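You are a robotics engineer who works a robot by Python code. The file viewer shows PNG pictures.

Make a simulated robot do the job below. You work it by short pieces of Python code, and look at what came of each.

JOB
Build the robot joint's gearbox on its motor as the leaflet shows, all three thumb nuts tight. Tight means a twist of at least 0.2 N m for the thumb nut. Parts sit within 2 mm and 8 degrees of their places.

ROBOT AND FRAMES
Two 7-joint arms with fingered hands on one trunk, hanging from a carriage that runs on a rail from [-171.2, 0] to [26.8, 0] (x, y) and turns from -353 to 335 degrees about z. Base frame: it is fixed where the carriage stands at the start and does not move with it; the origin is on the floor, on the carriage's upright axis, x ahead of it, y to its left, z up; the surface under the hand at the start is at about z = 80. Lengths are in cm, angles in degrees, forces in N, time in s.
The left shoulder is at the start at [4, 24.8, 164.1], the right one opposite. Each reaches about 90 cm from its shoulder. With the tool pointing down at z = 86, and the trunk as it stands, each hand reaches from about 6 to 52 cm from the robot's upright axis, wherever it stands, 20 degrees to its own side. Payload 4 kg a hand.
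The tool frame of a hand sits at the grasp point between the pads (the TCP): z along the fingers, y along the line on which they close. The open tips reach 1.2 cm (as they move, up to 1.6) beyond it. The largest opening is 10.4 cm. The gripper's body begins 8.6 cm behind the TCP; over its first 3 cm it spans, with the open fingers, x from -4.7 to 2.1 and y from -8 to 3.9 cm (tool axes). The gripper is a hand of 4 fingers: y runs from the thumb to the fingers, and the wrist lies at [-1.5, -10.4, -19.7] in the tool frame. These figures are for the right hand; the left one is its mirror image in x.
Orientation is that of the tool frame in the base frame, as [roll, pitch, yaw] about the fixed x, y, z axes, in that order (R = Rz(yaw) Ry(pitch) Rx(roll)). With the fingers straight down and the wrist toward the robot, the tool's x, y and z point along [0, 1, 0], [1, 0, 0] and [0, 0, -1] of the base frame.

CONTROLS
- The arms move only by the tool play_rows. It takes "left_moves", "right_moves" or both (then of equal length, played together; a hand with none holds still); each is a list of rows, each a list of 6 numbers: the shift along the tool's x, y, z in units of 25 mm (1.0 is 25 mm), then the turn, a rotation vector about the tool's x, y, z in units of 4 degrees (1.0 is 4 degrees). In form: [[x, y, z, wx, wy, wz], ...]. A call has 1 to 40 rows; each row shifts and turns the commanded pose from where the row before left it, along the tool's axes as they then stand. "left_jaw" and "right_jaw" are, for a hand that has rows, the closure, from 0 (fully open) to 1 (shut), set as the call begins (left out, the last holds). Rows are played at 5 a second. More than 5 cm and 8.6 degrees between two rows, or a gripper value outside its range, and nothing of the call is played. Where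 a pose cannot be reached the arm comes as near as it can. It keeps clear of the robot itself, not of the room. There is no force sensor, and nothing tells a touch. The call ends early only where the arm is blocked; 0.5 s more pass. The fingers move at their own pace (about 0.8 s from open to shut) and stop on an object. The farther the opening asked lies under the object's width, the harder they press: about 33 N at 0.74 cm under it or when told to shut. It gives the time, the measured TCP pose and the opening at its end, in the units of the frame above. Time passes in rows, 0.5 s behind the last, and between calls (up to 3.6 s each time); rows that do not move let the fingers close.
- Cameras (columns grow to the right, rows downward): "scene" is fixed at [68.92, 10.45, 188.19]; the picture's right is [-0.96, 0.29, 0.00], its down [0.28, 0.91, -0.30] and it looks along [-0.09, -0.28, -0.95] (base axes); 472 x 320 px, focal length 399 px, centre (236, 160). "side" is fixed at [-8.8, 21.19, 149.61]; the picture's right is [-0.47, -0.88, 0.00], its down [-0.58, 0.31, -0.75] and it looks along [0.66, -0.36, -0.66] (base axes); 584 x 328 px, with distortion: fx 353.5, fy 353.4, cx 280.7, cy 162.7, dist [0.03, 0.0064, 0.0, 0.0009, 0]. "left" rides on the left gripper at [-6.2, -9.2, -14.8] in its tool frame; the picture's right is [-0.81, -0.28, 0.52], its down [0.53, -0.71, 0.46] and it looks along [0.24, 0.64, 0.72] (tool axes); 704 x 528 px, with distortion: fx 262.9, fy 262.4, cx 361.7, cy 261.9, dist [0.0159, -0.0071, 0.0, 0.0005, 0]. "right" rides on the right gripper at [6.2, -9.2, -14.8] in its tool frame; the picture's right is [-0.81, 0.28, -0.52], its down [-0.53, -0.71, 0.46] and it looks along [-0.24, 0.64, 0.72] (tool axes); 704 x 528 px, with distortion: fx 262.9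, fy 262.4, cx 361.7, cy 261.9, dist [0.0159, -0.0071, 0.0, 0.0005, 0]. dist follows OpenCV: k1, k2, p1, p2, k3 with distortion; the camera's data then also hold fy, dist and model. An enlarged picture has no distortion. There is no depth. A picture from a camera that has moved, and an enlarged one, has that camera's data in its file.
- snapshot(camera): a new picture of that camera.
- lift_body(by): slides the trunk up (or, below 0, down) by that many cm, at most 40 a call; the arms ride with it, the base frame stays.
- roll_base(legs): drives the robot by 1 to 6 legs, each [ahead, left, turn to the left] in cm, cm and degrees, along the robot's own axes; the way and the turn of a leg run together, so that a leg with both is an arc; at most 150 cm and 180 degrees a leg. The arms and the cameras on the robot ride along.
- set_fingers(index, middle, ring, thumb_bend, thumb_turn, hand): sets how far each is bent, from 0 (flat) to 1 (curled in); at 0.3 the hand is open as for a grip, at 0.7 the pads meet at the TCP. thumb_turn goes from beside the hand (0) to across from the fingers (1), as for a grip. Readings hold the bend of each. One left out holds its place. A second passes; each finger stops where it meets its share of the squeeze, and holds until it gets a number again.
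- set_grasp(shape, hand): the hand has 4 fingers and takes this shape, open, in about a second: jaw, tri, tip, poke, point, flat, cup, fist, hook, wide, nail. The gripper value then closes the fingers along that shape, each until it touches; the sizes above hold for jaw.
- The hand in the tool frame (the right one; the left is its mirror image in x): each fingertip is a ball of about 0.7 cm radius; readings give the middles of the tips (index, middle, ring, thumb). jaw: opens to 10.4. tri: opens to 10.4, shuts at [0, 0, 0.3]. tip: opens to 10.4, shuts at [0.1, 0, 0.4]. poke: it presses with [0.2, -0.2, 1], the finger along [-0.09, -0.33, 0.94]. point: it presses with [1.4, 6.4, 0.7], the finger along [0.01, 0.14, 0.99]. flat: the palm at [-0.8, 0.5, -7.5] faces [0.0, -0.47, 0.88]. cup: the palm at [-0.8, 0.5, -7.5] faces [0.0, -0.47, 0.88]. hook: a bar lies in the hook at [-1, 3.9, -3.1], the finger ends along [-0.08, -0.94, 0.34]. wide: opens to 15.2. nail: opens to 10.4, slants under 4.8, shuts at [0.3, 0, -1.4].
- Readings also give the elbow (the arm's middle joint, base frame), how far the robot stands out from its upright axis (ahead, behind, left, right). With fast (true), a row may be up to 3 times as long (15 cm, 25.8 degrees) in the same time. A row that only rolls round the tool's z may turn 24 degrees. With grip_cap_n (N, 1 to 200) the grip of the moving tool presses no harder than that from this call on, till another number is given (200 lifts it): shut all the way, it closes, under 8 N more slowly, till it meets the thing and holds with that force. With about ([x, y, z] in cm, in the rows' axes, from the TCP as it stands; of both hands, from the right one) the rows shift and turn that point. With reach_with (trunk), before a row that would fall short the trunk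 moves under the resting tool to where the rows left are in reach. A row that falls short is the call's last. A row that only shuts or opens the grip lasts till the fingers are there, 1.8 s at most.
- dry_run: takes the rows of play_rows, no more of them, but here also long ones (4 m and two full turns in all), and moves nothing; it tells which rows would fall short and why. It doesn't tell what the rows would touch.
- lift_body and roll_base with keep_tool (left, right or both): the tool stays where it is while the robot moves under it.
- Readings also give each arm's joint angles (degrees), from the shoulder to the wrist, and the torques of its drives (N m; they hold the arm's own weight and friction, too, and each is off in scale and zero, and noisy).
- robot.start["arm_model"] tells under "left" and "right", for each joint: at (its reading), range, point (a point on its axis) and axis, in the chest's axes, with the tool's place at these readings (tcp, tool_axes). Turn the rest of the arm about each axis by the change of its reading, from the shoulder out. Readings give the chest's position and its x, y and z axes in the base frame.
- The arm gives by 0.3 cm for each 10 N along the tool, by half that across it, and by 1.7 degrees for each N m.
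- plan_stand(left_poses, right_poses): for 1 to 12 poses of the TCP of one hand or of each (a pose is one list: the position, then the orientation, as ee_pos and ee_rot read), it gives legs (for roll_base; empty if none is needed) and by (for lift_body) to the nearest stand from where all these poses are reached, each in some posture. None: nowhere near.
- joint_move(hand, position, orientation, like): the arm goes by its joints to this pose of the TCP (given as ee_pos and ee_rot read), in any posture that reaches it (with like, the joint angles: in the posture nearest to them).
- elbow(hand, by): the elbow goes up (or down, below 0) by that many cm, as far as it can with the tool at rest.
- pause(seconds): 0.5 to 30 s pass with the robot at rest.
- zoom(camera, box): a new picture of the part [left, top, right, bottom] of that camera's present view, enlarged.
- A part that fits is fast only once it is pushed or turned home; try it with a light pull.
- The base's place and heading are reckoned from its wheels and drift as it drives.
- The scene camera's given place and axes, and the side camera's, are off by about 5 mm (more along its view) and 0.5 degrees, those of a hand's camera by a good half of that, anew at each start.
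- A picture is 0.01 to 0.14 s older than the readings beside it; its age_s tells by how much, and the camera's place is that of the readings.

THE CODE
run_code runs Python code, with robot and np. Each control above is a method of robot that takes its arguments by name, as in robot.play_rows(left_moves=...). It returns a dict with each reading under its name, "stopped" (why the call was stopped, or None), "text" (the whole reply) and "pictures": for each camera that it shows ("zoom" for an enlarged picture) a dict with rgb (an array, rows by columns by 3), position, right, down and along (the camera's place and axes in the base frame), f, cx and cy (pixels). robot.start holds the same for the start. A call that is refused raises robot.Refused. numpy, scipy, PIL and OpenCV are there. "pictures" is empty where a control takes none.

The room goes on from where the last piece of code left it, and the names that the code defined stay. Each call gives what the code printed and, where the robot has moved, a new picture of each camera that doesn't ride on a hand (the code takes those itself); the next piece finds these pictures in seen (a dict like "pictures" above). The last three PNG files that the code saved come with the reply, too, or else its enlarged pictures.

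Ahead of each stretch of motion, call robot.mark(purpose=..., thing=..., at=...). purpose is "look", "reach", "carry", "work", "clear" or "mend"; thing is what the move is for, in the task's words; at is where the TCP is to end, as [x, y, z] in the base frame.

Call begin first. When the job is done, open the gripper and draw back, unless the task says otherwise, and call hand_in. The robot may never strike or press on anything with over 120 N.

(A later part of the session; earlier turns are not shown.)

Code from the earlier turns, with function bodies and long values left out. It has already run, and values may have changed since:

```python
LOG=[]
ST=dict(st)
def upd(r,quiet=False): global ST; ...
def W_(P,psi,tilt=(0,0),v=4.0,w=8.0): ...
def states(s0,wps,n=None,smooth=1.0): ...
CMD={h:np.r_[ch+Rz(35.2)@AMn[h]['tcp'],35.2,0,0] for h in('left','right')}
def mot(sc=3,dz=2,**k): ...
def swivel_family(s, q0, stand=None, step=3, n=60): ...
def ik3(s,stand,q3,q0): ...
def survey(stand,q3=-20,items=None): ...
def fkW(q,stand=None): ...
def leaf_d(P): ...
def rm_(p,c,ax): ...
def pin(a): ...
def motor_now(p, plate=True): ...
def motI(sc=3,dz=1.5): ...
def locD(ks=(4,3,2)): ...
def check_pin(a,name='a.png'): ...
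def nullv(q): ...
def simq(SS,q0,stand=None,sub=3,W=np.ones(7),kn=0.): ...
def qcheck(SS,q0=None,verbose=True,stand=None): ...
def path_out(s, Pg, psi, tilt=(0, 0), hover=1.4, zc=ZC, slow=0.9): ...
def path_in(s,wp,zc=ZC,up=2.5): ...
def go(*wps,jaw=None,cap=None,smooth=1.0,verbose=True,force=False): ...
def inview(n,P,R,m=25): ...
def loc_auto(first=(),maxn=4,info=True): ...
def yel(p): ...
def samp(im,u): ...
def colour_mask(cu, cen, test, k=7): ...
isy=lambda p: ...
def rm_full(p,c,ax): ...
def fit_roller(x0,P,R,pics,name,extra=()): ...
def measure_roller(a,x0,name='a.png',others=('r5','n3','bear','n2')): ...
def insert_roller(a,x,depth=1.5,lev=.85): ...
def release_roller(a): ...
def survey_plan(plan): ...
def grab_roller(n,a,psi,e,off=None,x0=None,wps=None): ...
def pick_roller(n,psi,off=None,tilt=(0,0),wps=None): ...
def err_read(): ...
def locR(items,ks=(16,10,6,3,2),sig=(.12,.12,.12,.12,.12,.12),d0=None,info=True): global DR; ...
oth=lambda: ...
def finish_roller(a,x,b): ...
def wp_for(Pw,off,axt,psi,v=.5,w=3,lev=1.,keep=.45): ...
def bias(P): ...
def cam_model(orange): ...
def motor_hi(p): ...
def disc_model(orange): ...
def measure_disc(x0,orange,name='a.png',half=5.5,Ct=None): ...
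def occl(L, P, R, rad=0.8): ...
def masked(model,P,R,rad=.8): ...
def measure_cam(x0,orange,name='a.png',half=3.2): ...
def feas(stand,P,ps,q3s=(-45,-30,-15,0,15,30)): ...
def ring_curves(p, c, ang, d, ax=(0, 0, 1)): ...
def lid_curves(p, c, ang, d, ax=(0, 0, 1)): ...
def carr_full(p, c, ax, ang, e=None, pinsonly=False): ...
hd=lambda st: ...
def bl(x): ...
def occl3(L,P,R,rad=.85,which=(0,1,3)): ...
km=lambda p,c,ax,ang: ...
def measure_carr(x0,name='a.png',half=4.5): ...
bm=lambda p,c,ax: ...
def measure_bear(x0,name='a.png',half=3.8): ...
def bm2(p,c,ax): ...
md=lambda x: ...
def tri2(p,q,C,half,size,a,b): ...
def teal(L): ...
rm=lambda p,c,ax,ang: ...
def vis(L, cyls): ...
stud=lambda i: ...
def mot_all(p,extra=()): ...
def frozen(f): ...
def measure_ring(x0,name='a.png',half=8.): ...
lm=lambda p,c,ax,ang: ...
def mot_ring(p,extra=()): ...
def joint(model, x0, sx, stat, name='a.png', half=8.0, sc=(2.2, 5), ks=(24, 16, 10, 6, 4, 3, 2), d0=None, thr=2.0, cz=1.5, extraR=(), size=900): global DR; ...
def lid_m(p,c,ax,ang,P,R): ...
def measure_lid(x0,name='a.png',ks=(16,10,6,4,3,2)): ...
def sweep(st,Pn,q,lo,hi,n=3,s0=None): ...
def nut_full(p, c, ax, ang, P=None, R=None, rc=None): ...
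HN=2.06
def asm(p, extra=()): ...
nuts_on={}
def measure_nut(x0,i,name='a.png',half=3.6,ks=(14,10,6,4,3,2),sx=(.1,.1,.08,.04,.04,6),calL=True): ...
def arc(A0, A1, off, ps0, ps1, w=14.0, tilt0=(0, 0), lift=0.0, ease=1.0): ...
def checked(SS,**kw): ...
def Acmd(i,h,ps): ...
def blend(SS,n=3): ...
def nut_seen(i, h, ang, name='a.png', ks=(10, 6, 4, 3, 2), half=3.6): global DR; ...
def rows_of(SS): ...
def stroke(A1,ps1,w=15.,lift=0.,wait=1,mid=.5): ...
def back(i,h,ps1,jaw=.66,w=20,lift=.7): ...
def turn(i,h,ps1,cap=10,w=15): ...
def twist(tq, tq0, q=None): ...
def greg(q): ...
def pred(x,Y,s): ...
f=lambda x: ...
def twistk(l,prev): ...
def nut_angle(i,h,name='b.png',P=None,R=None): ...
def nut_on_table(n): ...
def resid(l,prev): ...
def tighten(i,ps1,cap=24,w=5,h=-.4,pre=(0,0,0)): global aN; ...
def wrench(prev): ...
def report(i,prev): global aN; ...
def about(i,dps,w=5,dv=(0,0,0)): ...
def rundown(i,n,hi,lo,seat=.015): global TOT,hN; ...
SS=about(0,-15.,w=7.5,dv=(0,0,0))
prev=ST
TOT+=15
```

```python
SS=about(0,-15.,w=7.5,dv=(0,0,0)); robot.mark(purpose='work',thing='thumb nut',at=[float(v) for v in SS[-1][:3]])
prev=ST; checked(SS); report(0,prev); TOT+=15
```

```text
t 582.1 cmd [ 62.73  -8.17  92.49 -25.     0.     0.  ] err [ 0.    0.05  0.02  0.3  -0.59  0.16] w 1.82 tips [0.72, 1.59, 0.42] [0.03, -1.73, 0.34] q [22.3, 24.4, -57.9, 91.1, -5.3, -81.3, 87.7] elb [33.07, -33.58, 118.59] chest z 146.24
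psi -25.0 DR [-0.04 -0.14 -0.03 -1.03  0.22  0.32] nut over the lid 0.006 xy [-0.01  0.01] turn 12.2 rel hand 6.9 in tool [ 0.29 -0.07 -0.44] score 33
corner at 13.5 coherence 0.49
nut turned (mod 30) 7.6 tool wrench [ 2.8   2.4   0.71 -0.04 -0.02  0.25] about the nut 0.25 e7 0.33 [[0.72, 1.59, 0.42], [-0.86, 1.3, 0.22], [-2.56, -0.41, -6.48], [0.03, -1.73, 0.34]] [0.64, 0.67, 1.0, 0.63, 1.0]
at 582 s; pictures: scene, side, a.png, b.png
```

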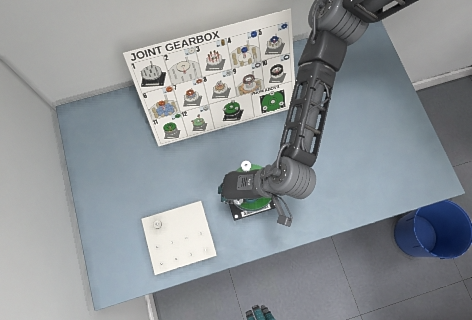

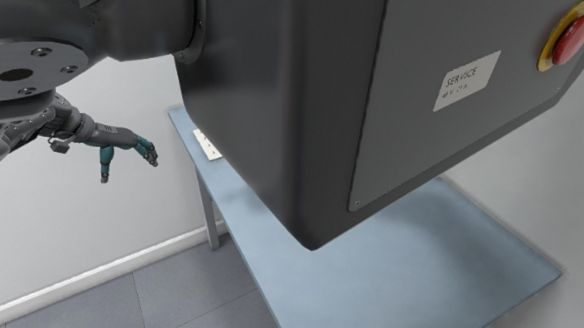

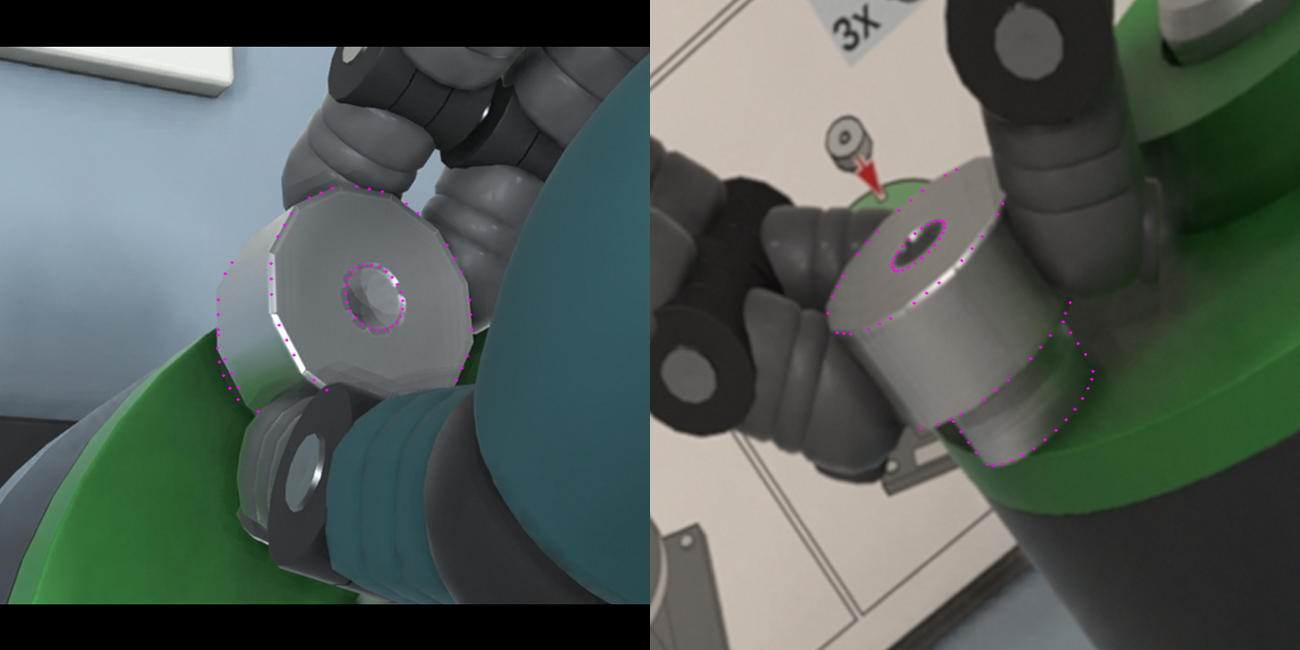

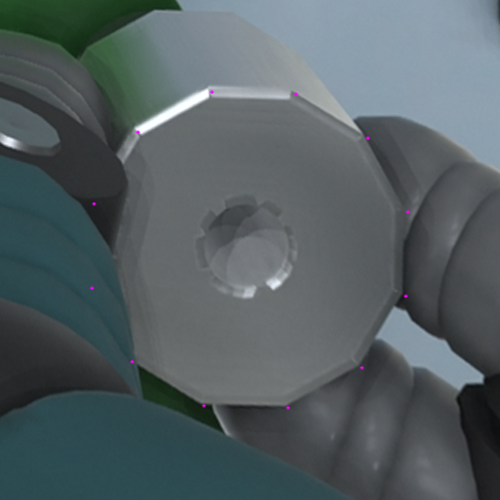

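```python
SS=about(0,-15.,w=7.5,dv=(0,0,0)); robot.mark(purpose='work',thing='thumb nut',at=[float(v) for v in SS[-1][:3]])
prev=ST; checked(SS); report(0,prev); TOT+=15
```

```text
t 582.9 cmd [ 62.71  -8.17  92.49 -40.     0.     0.  ] err [-0.09 -0.06  0.02  0.5  -0.23  0.19] w 1.77 tips [0.93, 1.63, 0.37] [-0.24, -1.61, 0.19] q [22.4, 19.1, -55.7, 86.9, -7.6, -90.0, 97.4] elb [33.28, -30.59, 117.99] chest z 146.21
psi -40.0 DR [-0.1  -0.16 -0.08 -0.73  0.37  0.36] nut over the lid 0.019 xy [-0.02  0.01] turn 13.6 rel hand 23.3 in tool [ 0.33 -0.11 -0.5 ] score 36
corner at 13.6 coherence 0.41
nut turned (mod 30) -0.0 tool wrench [ 3.63  3.49  2.23 -0.01 -0.01  0.24] about the nut 0.22 e7 0.33 [[0.93, 1.63, 0.37], [-1.05, 1.2, 0.22], [-2.56, -0.41, -6.48], [-0.24, -1.61, 0.19]] [0.63, 0.68, 1.0, 0.63, 1.0]
at 583 s; pictures: scene, side, a.png, b.png
```

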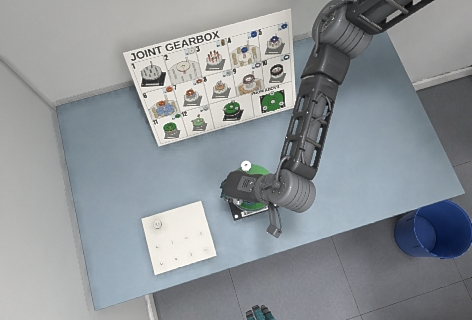

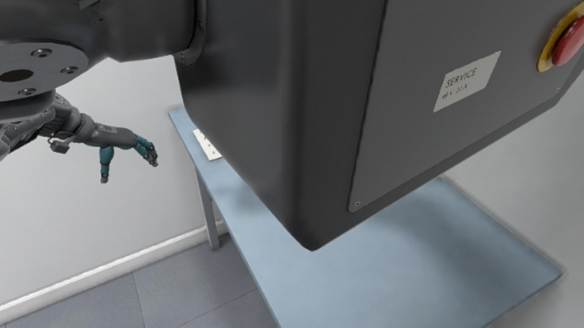

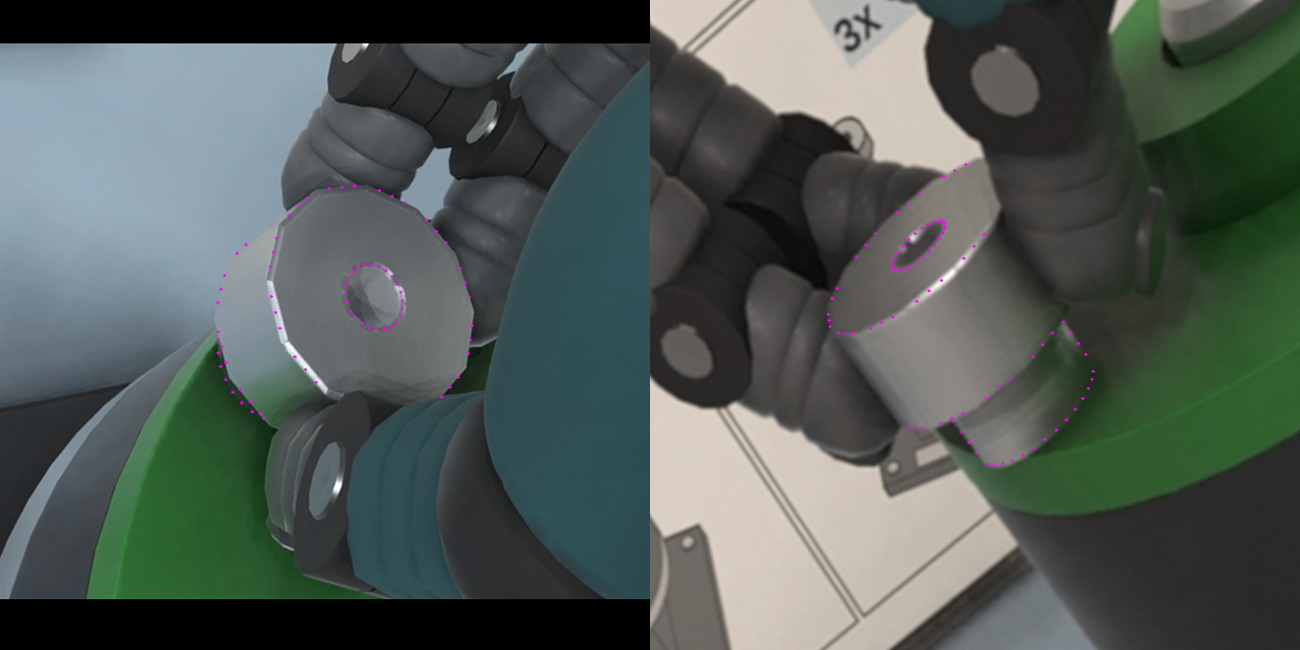

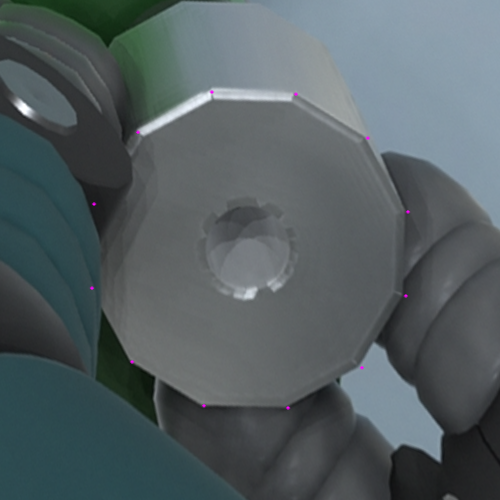

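```python
DRpsi={-70:np.array([.1,.05,.08]),-26:np.array([.10,.05,.03]),55:np.array([-.03,.17,.1])}
s=CMD['right'].copy(); E=np.r_[Acmd(0,-.33,-24.),-24.,0,0]
SS=np.r_[[s],states(s,[(E,.5,8.)],smooth=.01,n=2)]; print(np.round(SS,2))
robot.mark(purpose='work',thing='thumb nut',at=[float(v) for v in E[:3]])
checked(SS,jaw=.66,cap=19)
nut_seen(0,0.015,None); aN=nut_angle(0,0.01)
```

```text
[[ 62.71  -8.17  92.49 -40.     0.     0.  ]
 [ 62.71  -8.17  92.49 -40.     0.     0.  ]
 [ 62.69  -8.12  92.51 -32.     0.     0.  ]
 [ 62.67  -8.07  92.53 -24.     0.     0.  ]]
t 584.6 cmd [ 62.67  -8.07  92.53 -24.     0.     0.  ] err [ 0.06  0.13 -0.01  0.5  -0.29  0.34] w 3.61 tips [0.9, 2.47, 0.45] [0.03, -2.49, 0.29] q [22.6, 24.6, -58.2, 91.3, -5.0, -80.7, 86.9] elb [33.25, -33.37, 118.7] chest z 146.2
psi -24.0 DR [ 0.07  0.06 -0.08 -0.79  0.51  0.28] nut over the lid 0.014 xy [-0.03  0.02] turn 14.4 rel hand 8.1 in tool [ 0.01 -0.01 -0.45] score 44
corner at 14.6 coherence 0.6
at 585 s; pictures: scene, side, a.png, b.png
```

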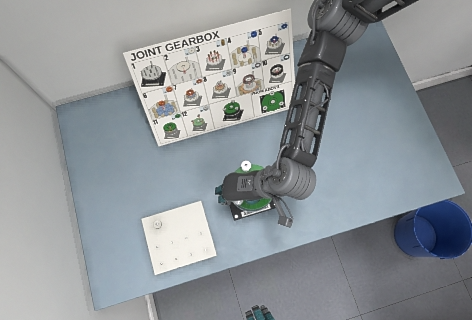

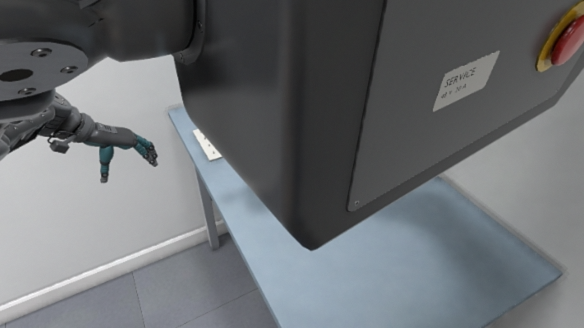

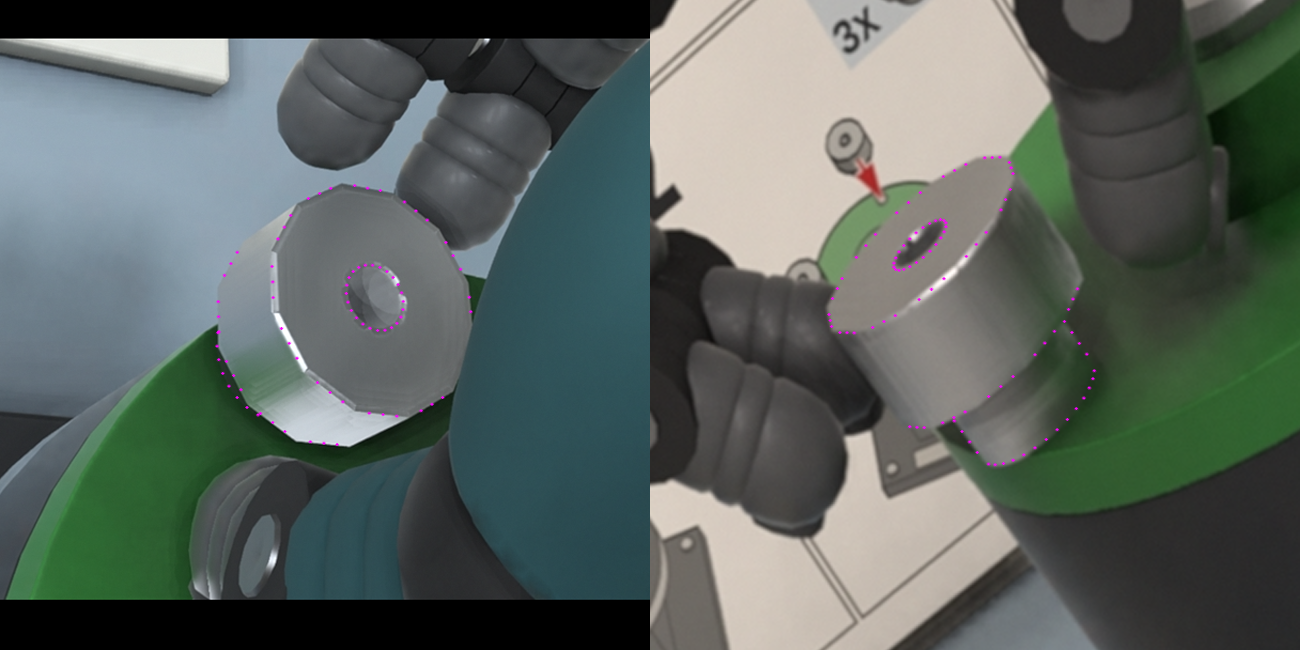

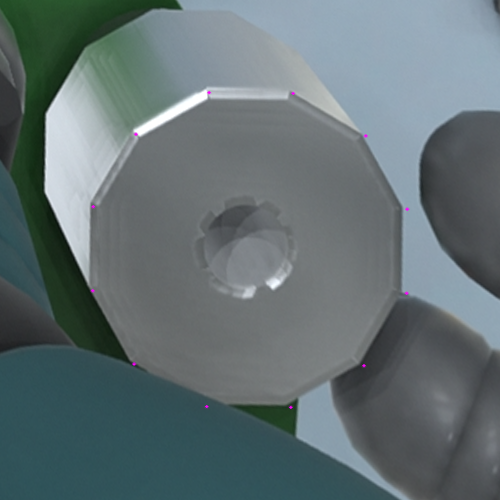

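```python
SS=about(0,-24.,w=6); SS=np.r_[SS[:1],SS]; robot.mark(purpose='work',thing='thumb nut',at=[float(v) for v in SS[-1][:3]])
prev=ST; checked(SS,jaw=1.0,cap=19); report(0,prev)
```

```text
t 586.7 cmd [ 62.67  -8.07  92.53 -48.     0.     0.  ] err [ 0.3   0.19 -0.16  0.6   0.21  0.06] w 1.76 tips [1.0, 1.31, 0.28] [-0.21, -1.65, 0.23] q [22.6, 15.5, -53.6, 83.6, -8.9, -93.9, 102.1] elb [33.36, -28.88, 117.51] chest z 146.18
psi -48.0 DR [ 0.21  0.11 -0.06 -0.41  0.21  0.55] nut over the lid -0.003 xy [-0.01  0.  ] turn 13.7 rel hand 1.2 in tool [-0.13 -0.04 -0.42] score 27
corner at 12.9 coherence 0.33
nut turned (mod 30) 1.7 tool wrench [-4.69 -0.91 -1.39  0.01 -0.01  0.24] about the nut 0.24 e7 0.01 [[1.0, 1.31, 0.28], [-0.78, 1.55, 0.42], [-2.56, -0.56, -6.37], [-0.21, -1.65, 0.23]] [0.66, 0.63, 1.0, 0.62, 1.0]
at 587 s; pictures: scene, side, a.png, b.png
```

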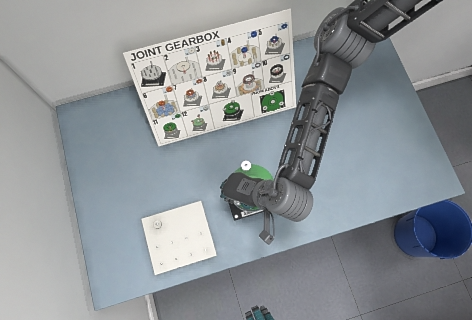

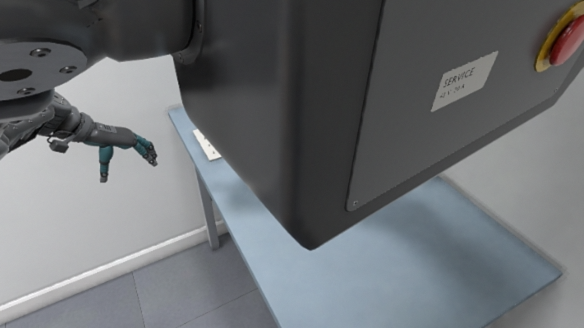

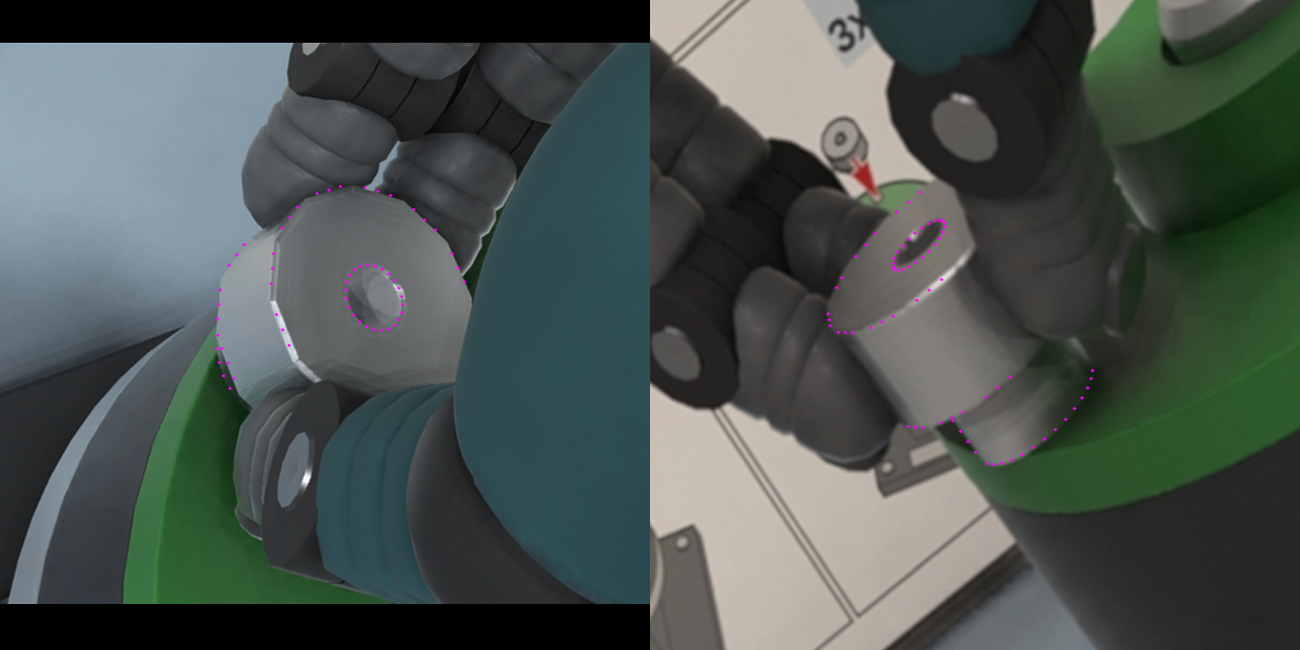

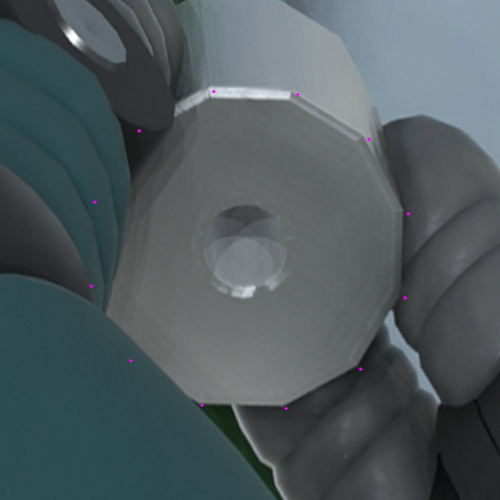

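```python
SS=about(0,-12.,w=6); robot.mark(purpose='work',thing='thumb nut',at=[float(v) for v in SS[-1][:3]])
prev=ST; checked(SS); report(0,prev)
```

```text
t 587.5 cmd [ 62.67  -8.07  92.53 -60.     0.     0.  ] err [ 0.29  0.21 -0.17  0.6   0.04  0.14] w 1.71 tips [1.0, 1.31, 0.28] [-0.18, -1.57, 0.22] q [23.1, 10.5, -50.3, 78.3, -10.5, -99.6, 109.1] elb [33.48, -26.28, 117.48] chest z 146.18
psi -60.0 DR [ 0.18  0.14 -0.08 -0.55  0.3   0.35] nut over the lid 0.001 xy [-0.03  0.02] turn -16.0 rel hand 13.6 in tool [-0.13  0.   -0.44] score 29
corner at 13.8 coherence 0.36
nut turned (mod 30) -0.9 tool wrench [-3.91 -0.23 -1.02  0.   -0.01  0.2 ] about the nut 0.2 e7 0.01 [[1.0, 1.31, 0.28], [-0.93, 1.58, 0.41], [-2.52, -0.44, -6.6], [-0.18, -1.57, 0.22]] [0.66, 0.63, 1.0, 0.62, 1.0]
at 587 s; pictures: scene, side, a.png, b.png
```

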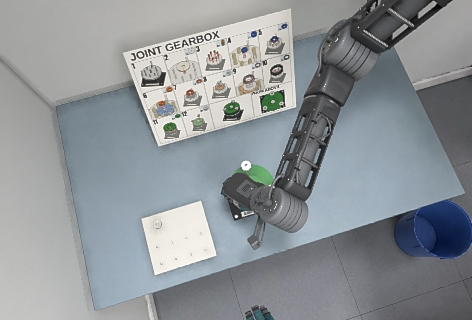

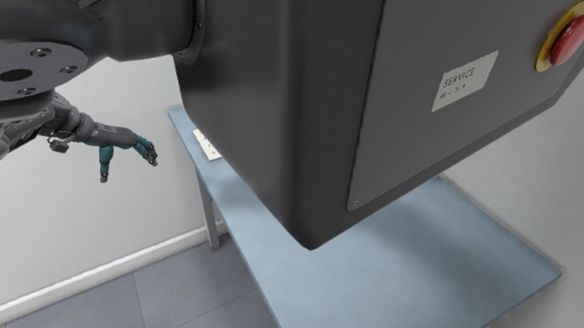

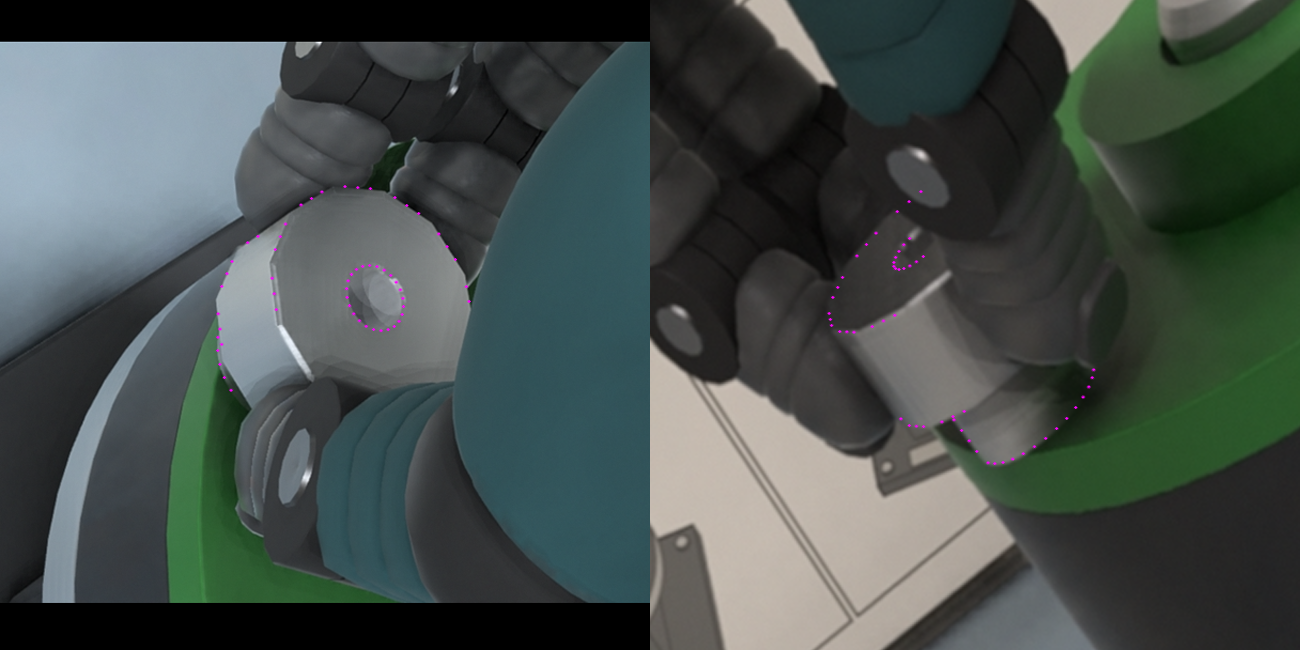

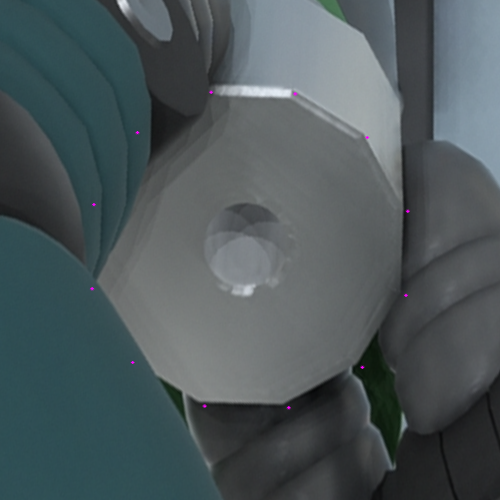

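```python
nuts_on[0]=HN; a_final={0:13.8}
DRpsi={-45:np.array([.04,.03,.1]),10:np.array([.06,.12,.1]),35:np.array([.02,.15,.1])}
s=CMD['right'].copy(); E=Acmd(2,-.36,10.)
SS=states(s,[W_(s[:3]+[0,0,2.3],s[3],v=1.2),W_(E+[0,0,2.3],10.,v=2.5,w=8),W_(E,10.,v=1.0)],smooth=.6); SS=np.r_[SS[:1],SS]; print(np.round(SS[:,:4],1))
robot.mark(purpose='reach',thing='thumb nut',at=[float(v) for v in E])
checked(SS,jaw=.64,cap=14)
nut_seen(2,0.015,None); aN=nut_angle(2,0.01)
```

```text
[[ 62.7  -8.1  92.5 -60. ]
 [ 62.7  -8.1  92.5 -60. ]
 [ 62.7  -8.1  93.  -60. ]
 [ 62.7  -8.1  94.1 -60. ]
 [ 62.5  -8.4  94.8 -57.2]
 [ 62.   -9.2  94.8 -49.9]
 [ 61.5 -10.   94.8 -42.4]
 [ 61.1 -10.9  94.8 -34.8]
 [ 60.6 -11.7  94.8 -27.2]
 [ 60.1 -12.6  94.8 -19.7]
 [ 59.6 -13.4  94.8 -12.1]
 [ 59.2 -14.2  94.7  -4.6]
 [ 58.7 -15.1  94.7   3. ]
 [ 58.3 -15.8  94.5   9. ]
 [ 58.2 -15.9  93.7  10. ]
 [ 58.2 -15.9  92.8  10. ]
 [ 58.2 -15.9  92.4  10. ]]
t 591.8 cmd [ 58.23 -15.86  92.43  10.     0.     0.  ] err [ 0.17  0.15  0.05  0.3  -0.33  0.14] w 3.66 tips [0.92, 2.59, 0.32] [-0.03, -2.69, 0.33] q [18.4, 50.2, -61.7, 106.7, 5.9, -52.6, 65.8] elb [29.91, -46.34, 124.72] chest z 146.16
psi 10.0 DR [ 0.09  0.17  0.1  -0.23  0.15  0.63] nut over the lid 0.021 xy [0.03 0.04] turn 19.6 rel hand 9.0 in tool [-0.01 -0.01 -0.38] score 35
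corner at 20.5 coherence 0.52
at 592 s; pictures: scene, side, a.png, b.png
```

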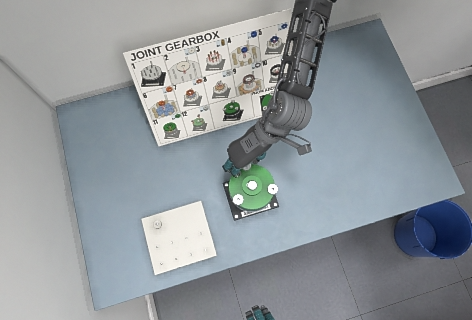

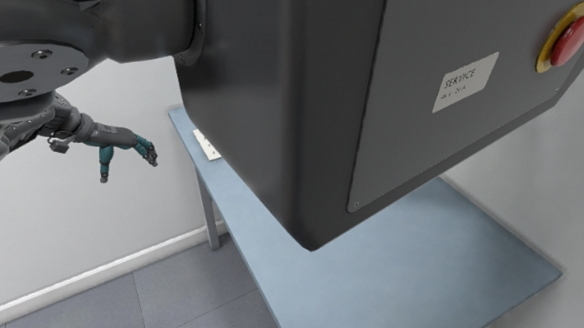

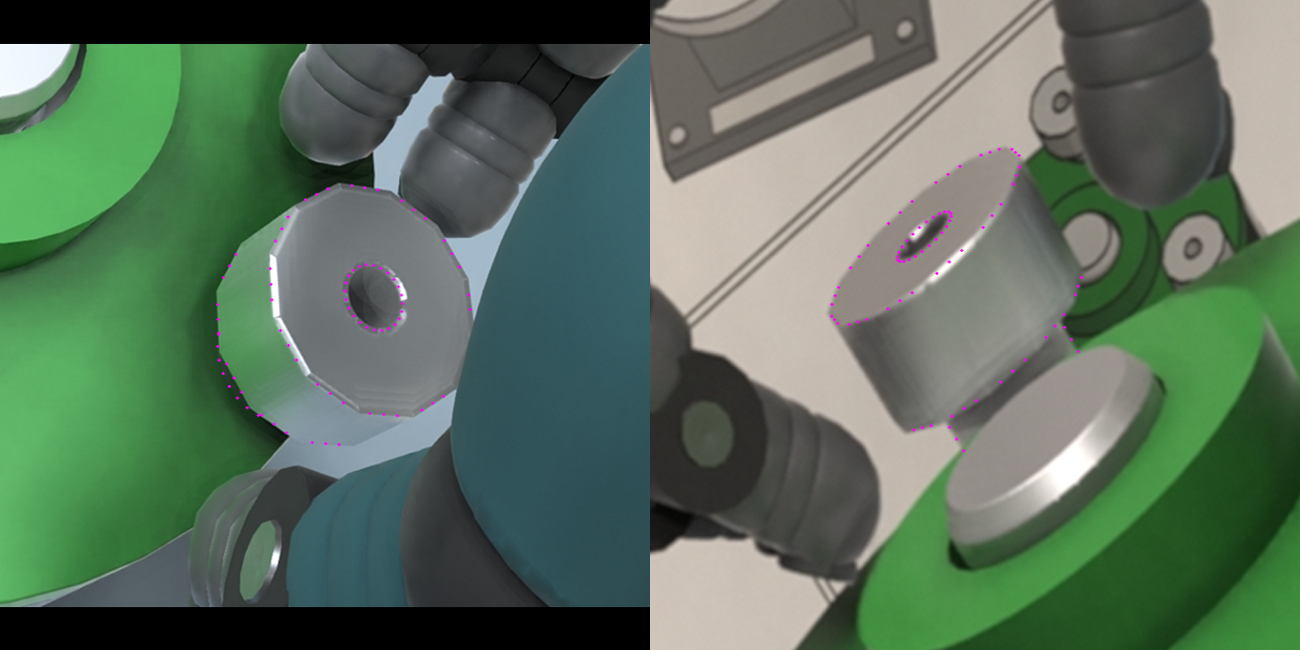

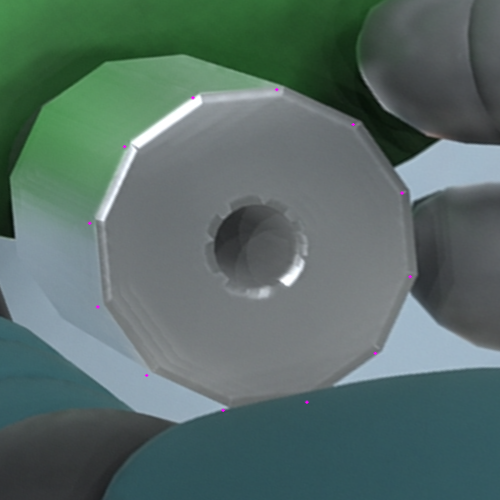

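```python
SS=about(2,-24.,w=6); SS=np.r_[SS[:1],SS]; robot.mark(purpose='work',thing='thumb nut',at=[float(v) for v in SS[-1][:3]])
prev=ST; checked(SS,jaw=1.0,cap=15); report(2,prev)
```

```text
t 594.1 cmd [ 58.23 -15.86  92.43 -14.     0.     0.  ] err [0.1  0.38 0.09 0.6  0.26 0.25] w 1.74 tips [0.96, 1.25, 0.46] [-0.49, -1.6, 0.21] q [14.0, 41.8, -56.1, 105.7, -2.1, -70.6, 82.6] elb [28.88, -42.7, 121.4] chest z 146.16
psi -14.0 DR [0.09 0.32 0.06 0.24 0.15 0.5 ] nut over the lid 0.026 xy [0.03 0.03] turn -11.1 rel hand 2.4 in tool [-0.17  0.04 -0.43] score 30
corner at 19.0 coherence 0.33
nut turned (mod 30) 1.6 tool wrench [-3.64  0.6  -1.36 -0.02 -0.02  0.18] about the nut 0.18 e7 0.03 [[0.96, 1.25, 0.46], [-0.96, 1.59, 0.38], [-2.43, -0.54, -6.54], [-0.49, -1.6, 0.21]] [0.65, 0.64, 1.0, 0.62, 1.0]
at 594 s; pictures: scene, side, a.png, b.png
```

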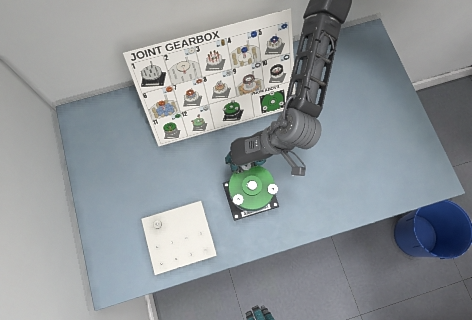

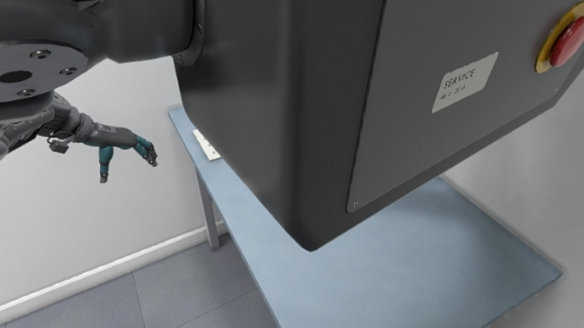

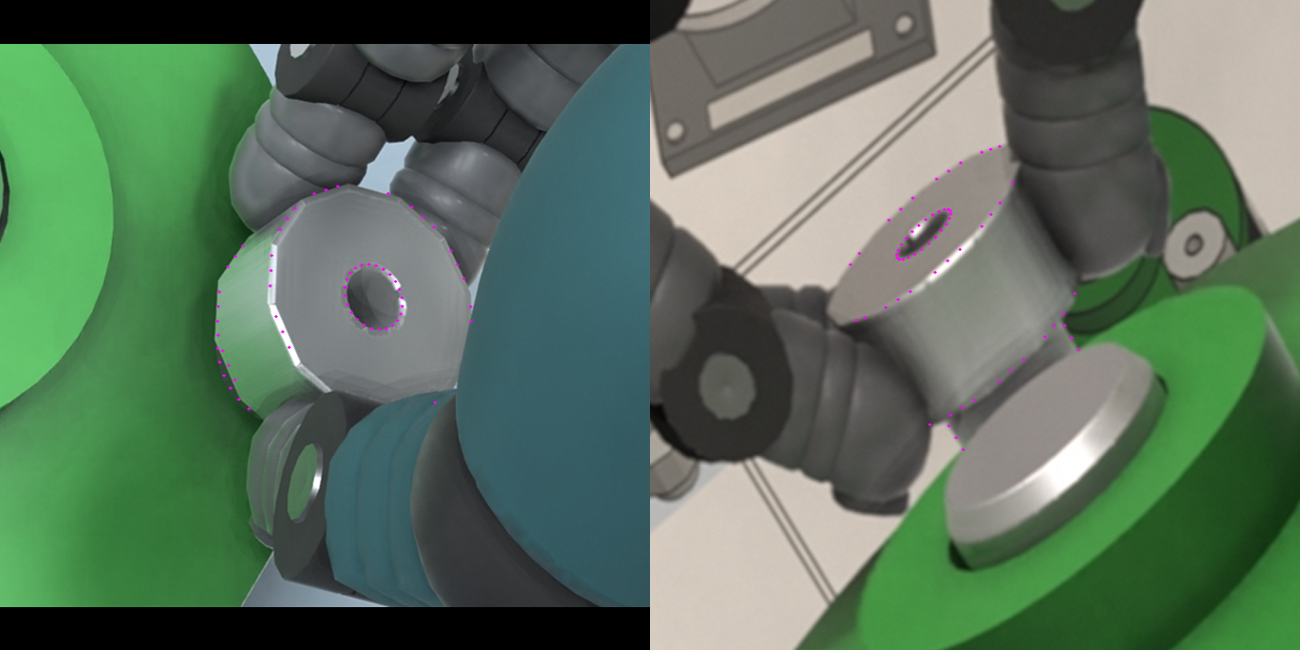

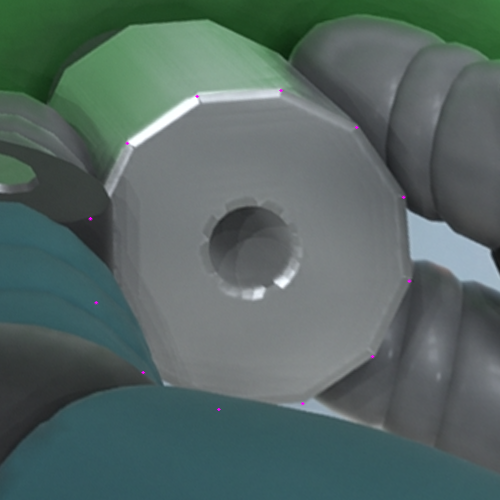

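```python
SS=about(2,-12.,w=6); robot.mark(purpose='work',thing='thumb nut',at=[float(v) for v in SS[-1][:3]])
prev=ST; checked(SS); report(2,prev)
```

```text
t 595.0 cmd [ 58.23 -15.86  92.43 -26.     0.     0.  ] err [-0.02  0.    0.07  0.6  -0.1   0.49] w 1.73 tips [0.85, 1.51, 0.4] [-0.19, -1.72, 0.21] q [13.1, 37.1, -53.8, 103.8, -4.7, -79.5, 89.2] elb [28.6, -41.09, 119.91] chest z 146.17
psi -26.0 DR [ 0.08 -0.    0.05 -0.27  0.49  0.66] nut over the lid 0.026 xy [0.03 0.02] turn 15.1 rel hand 10.4 in tool [ 0.12 -0.05 -0.44] score 29
corner at 16.8 coherence 0.44
nut turned (mod 30) 2.1 tool wrench [ 1.94  1.6   1.87 -0.01 -0.01  0.13] about the nut 0.13 e7 0.17 [[0.85, 1.51, 0.4], [-0.88, 1.23, 0.31], [-2.55, -0.41, -6.61], [-0.19, -1.72, 0.21]] [0.64, 0.66, 1.0, 0.62, 1.0]
at 595 s; pictures: scene, side, a.png, b.png
```

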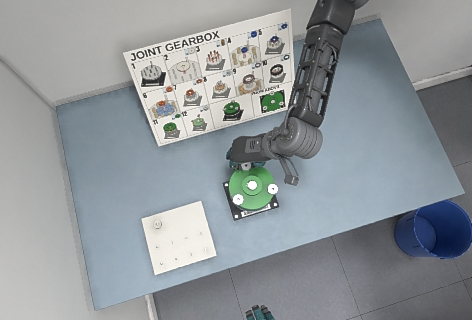

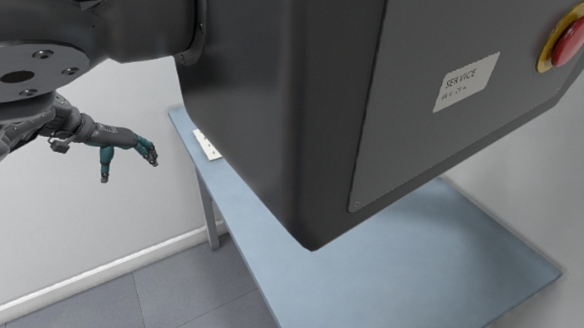

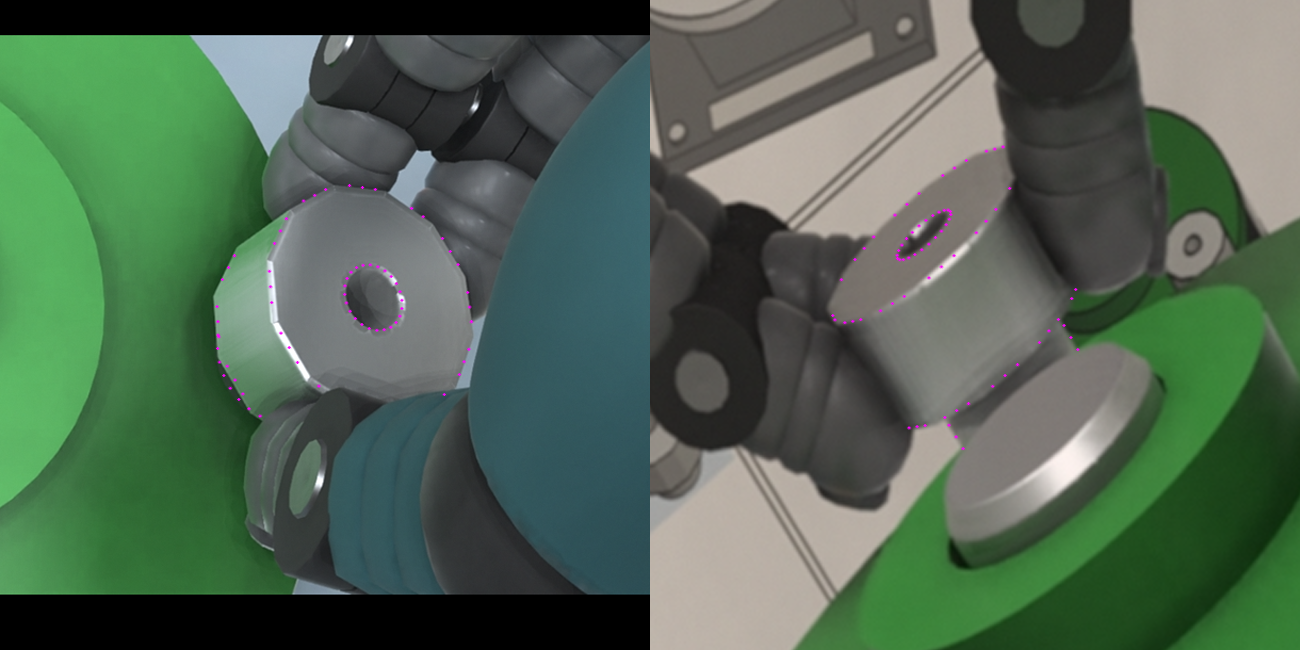

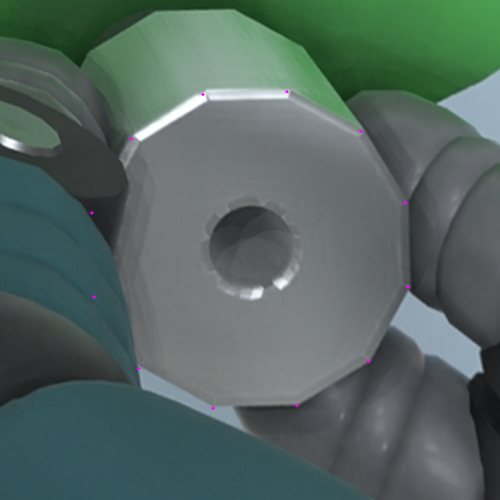

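```python
def avg(n=5,prev=None):
    prev=prev or LOG[-2]; X=[np.r_[wrench(prev)[0],wrench(prev)[1]]]; TQ=[ST['right_joint torques']]
    for k in range(n):
        upd(robot.pause(seconds=.5)); X.append(np.r_[wrench(prev)[0],wrench(prev)[1]]); TQ.append(ST['right_joint torques'])
    X=np.array(X); print(np.round(X[:,[0,1,2,5,6]],2)); print('mean',np.round(X.mean(0),3),'sd',np.round(X.std(0,ddof=1),3),'tq sd',np.round(np.std(TQ,0,ddof=1),3)); return X
X=avg(5); print(ST['right_fingertips'],ST['clock'])
```

```text
[[1.94 1.6  1.87 0.13 0.17]
 [2.25 1.45 1.74 0.17 0.2 ]
 [2.79 1.35 1.87 0.22 0.27]
 [2.54 1.41 1.57 0.22 0.26]
 [3.19 0.98 1.85 0.23 0.29]
 [3.04 0.9  1.94 0.2  0.26]]
mean [ 2.624  1.28   1.805 -0.005 -0.007  0.195  0.241] sd [0.475 0.278 0.13  0.012 0.005 0.039 0.046] tq sd [0.223 0.436 0.158 0.189 0.058 0.093 0.046]
[[0.96, 1.48, 0.4], [-0.95, 1.32, 0.26], [-2.55, -0.41, -6.61], [-0.08, -1.77, 0.3]] 597.5
at 598 s; pictures: scene, side
```

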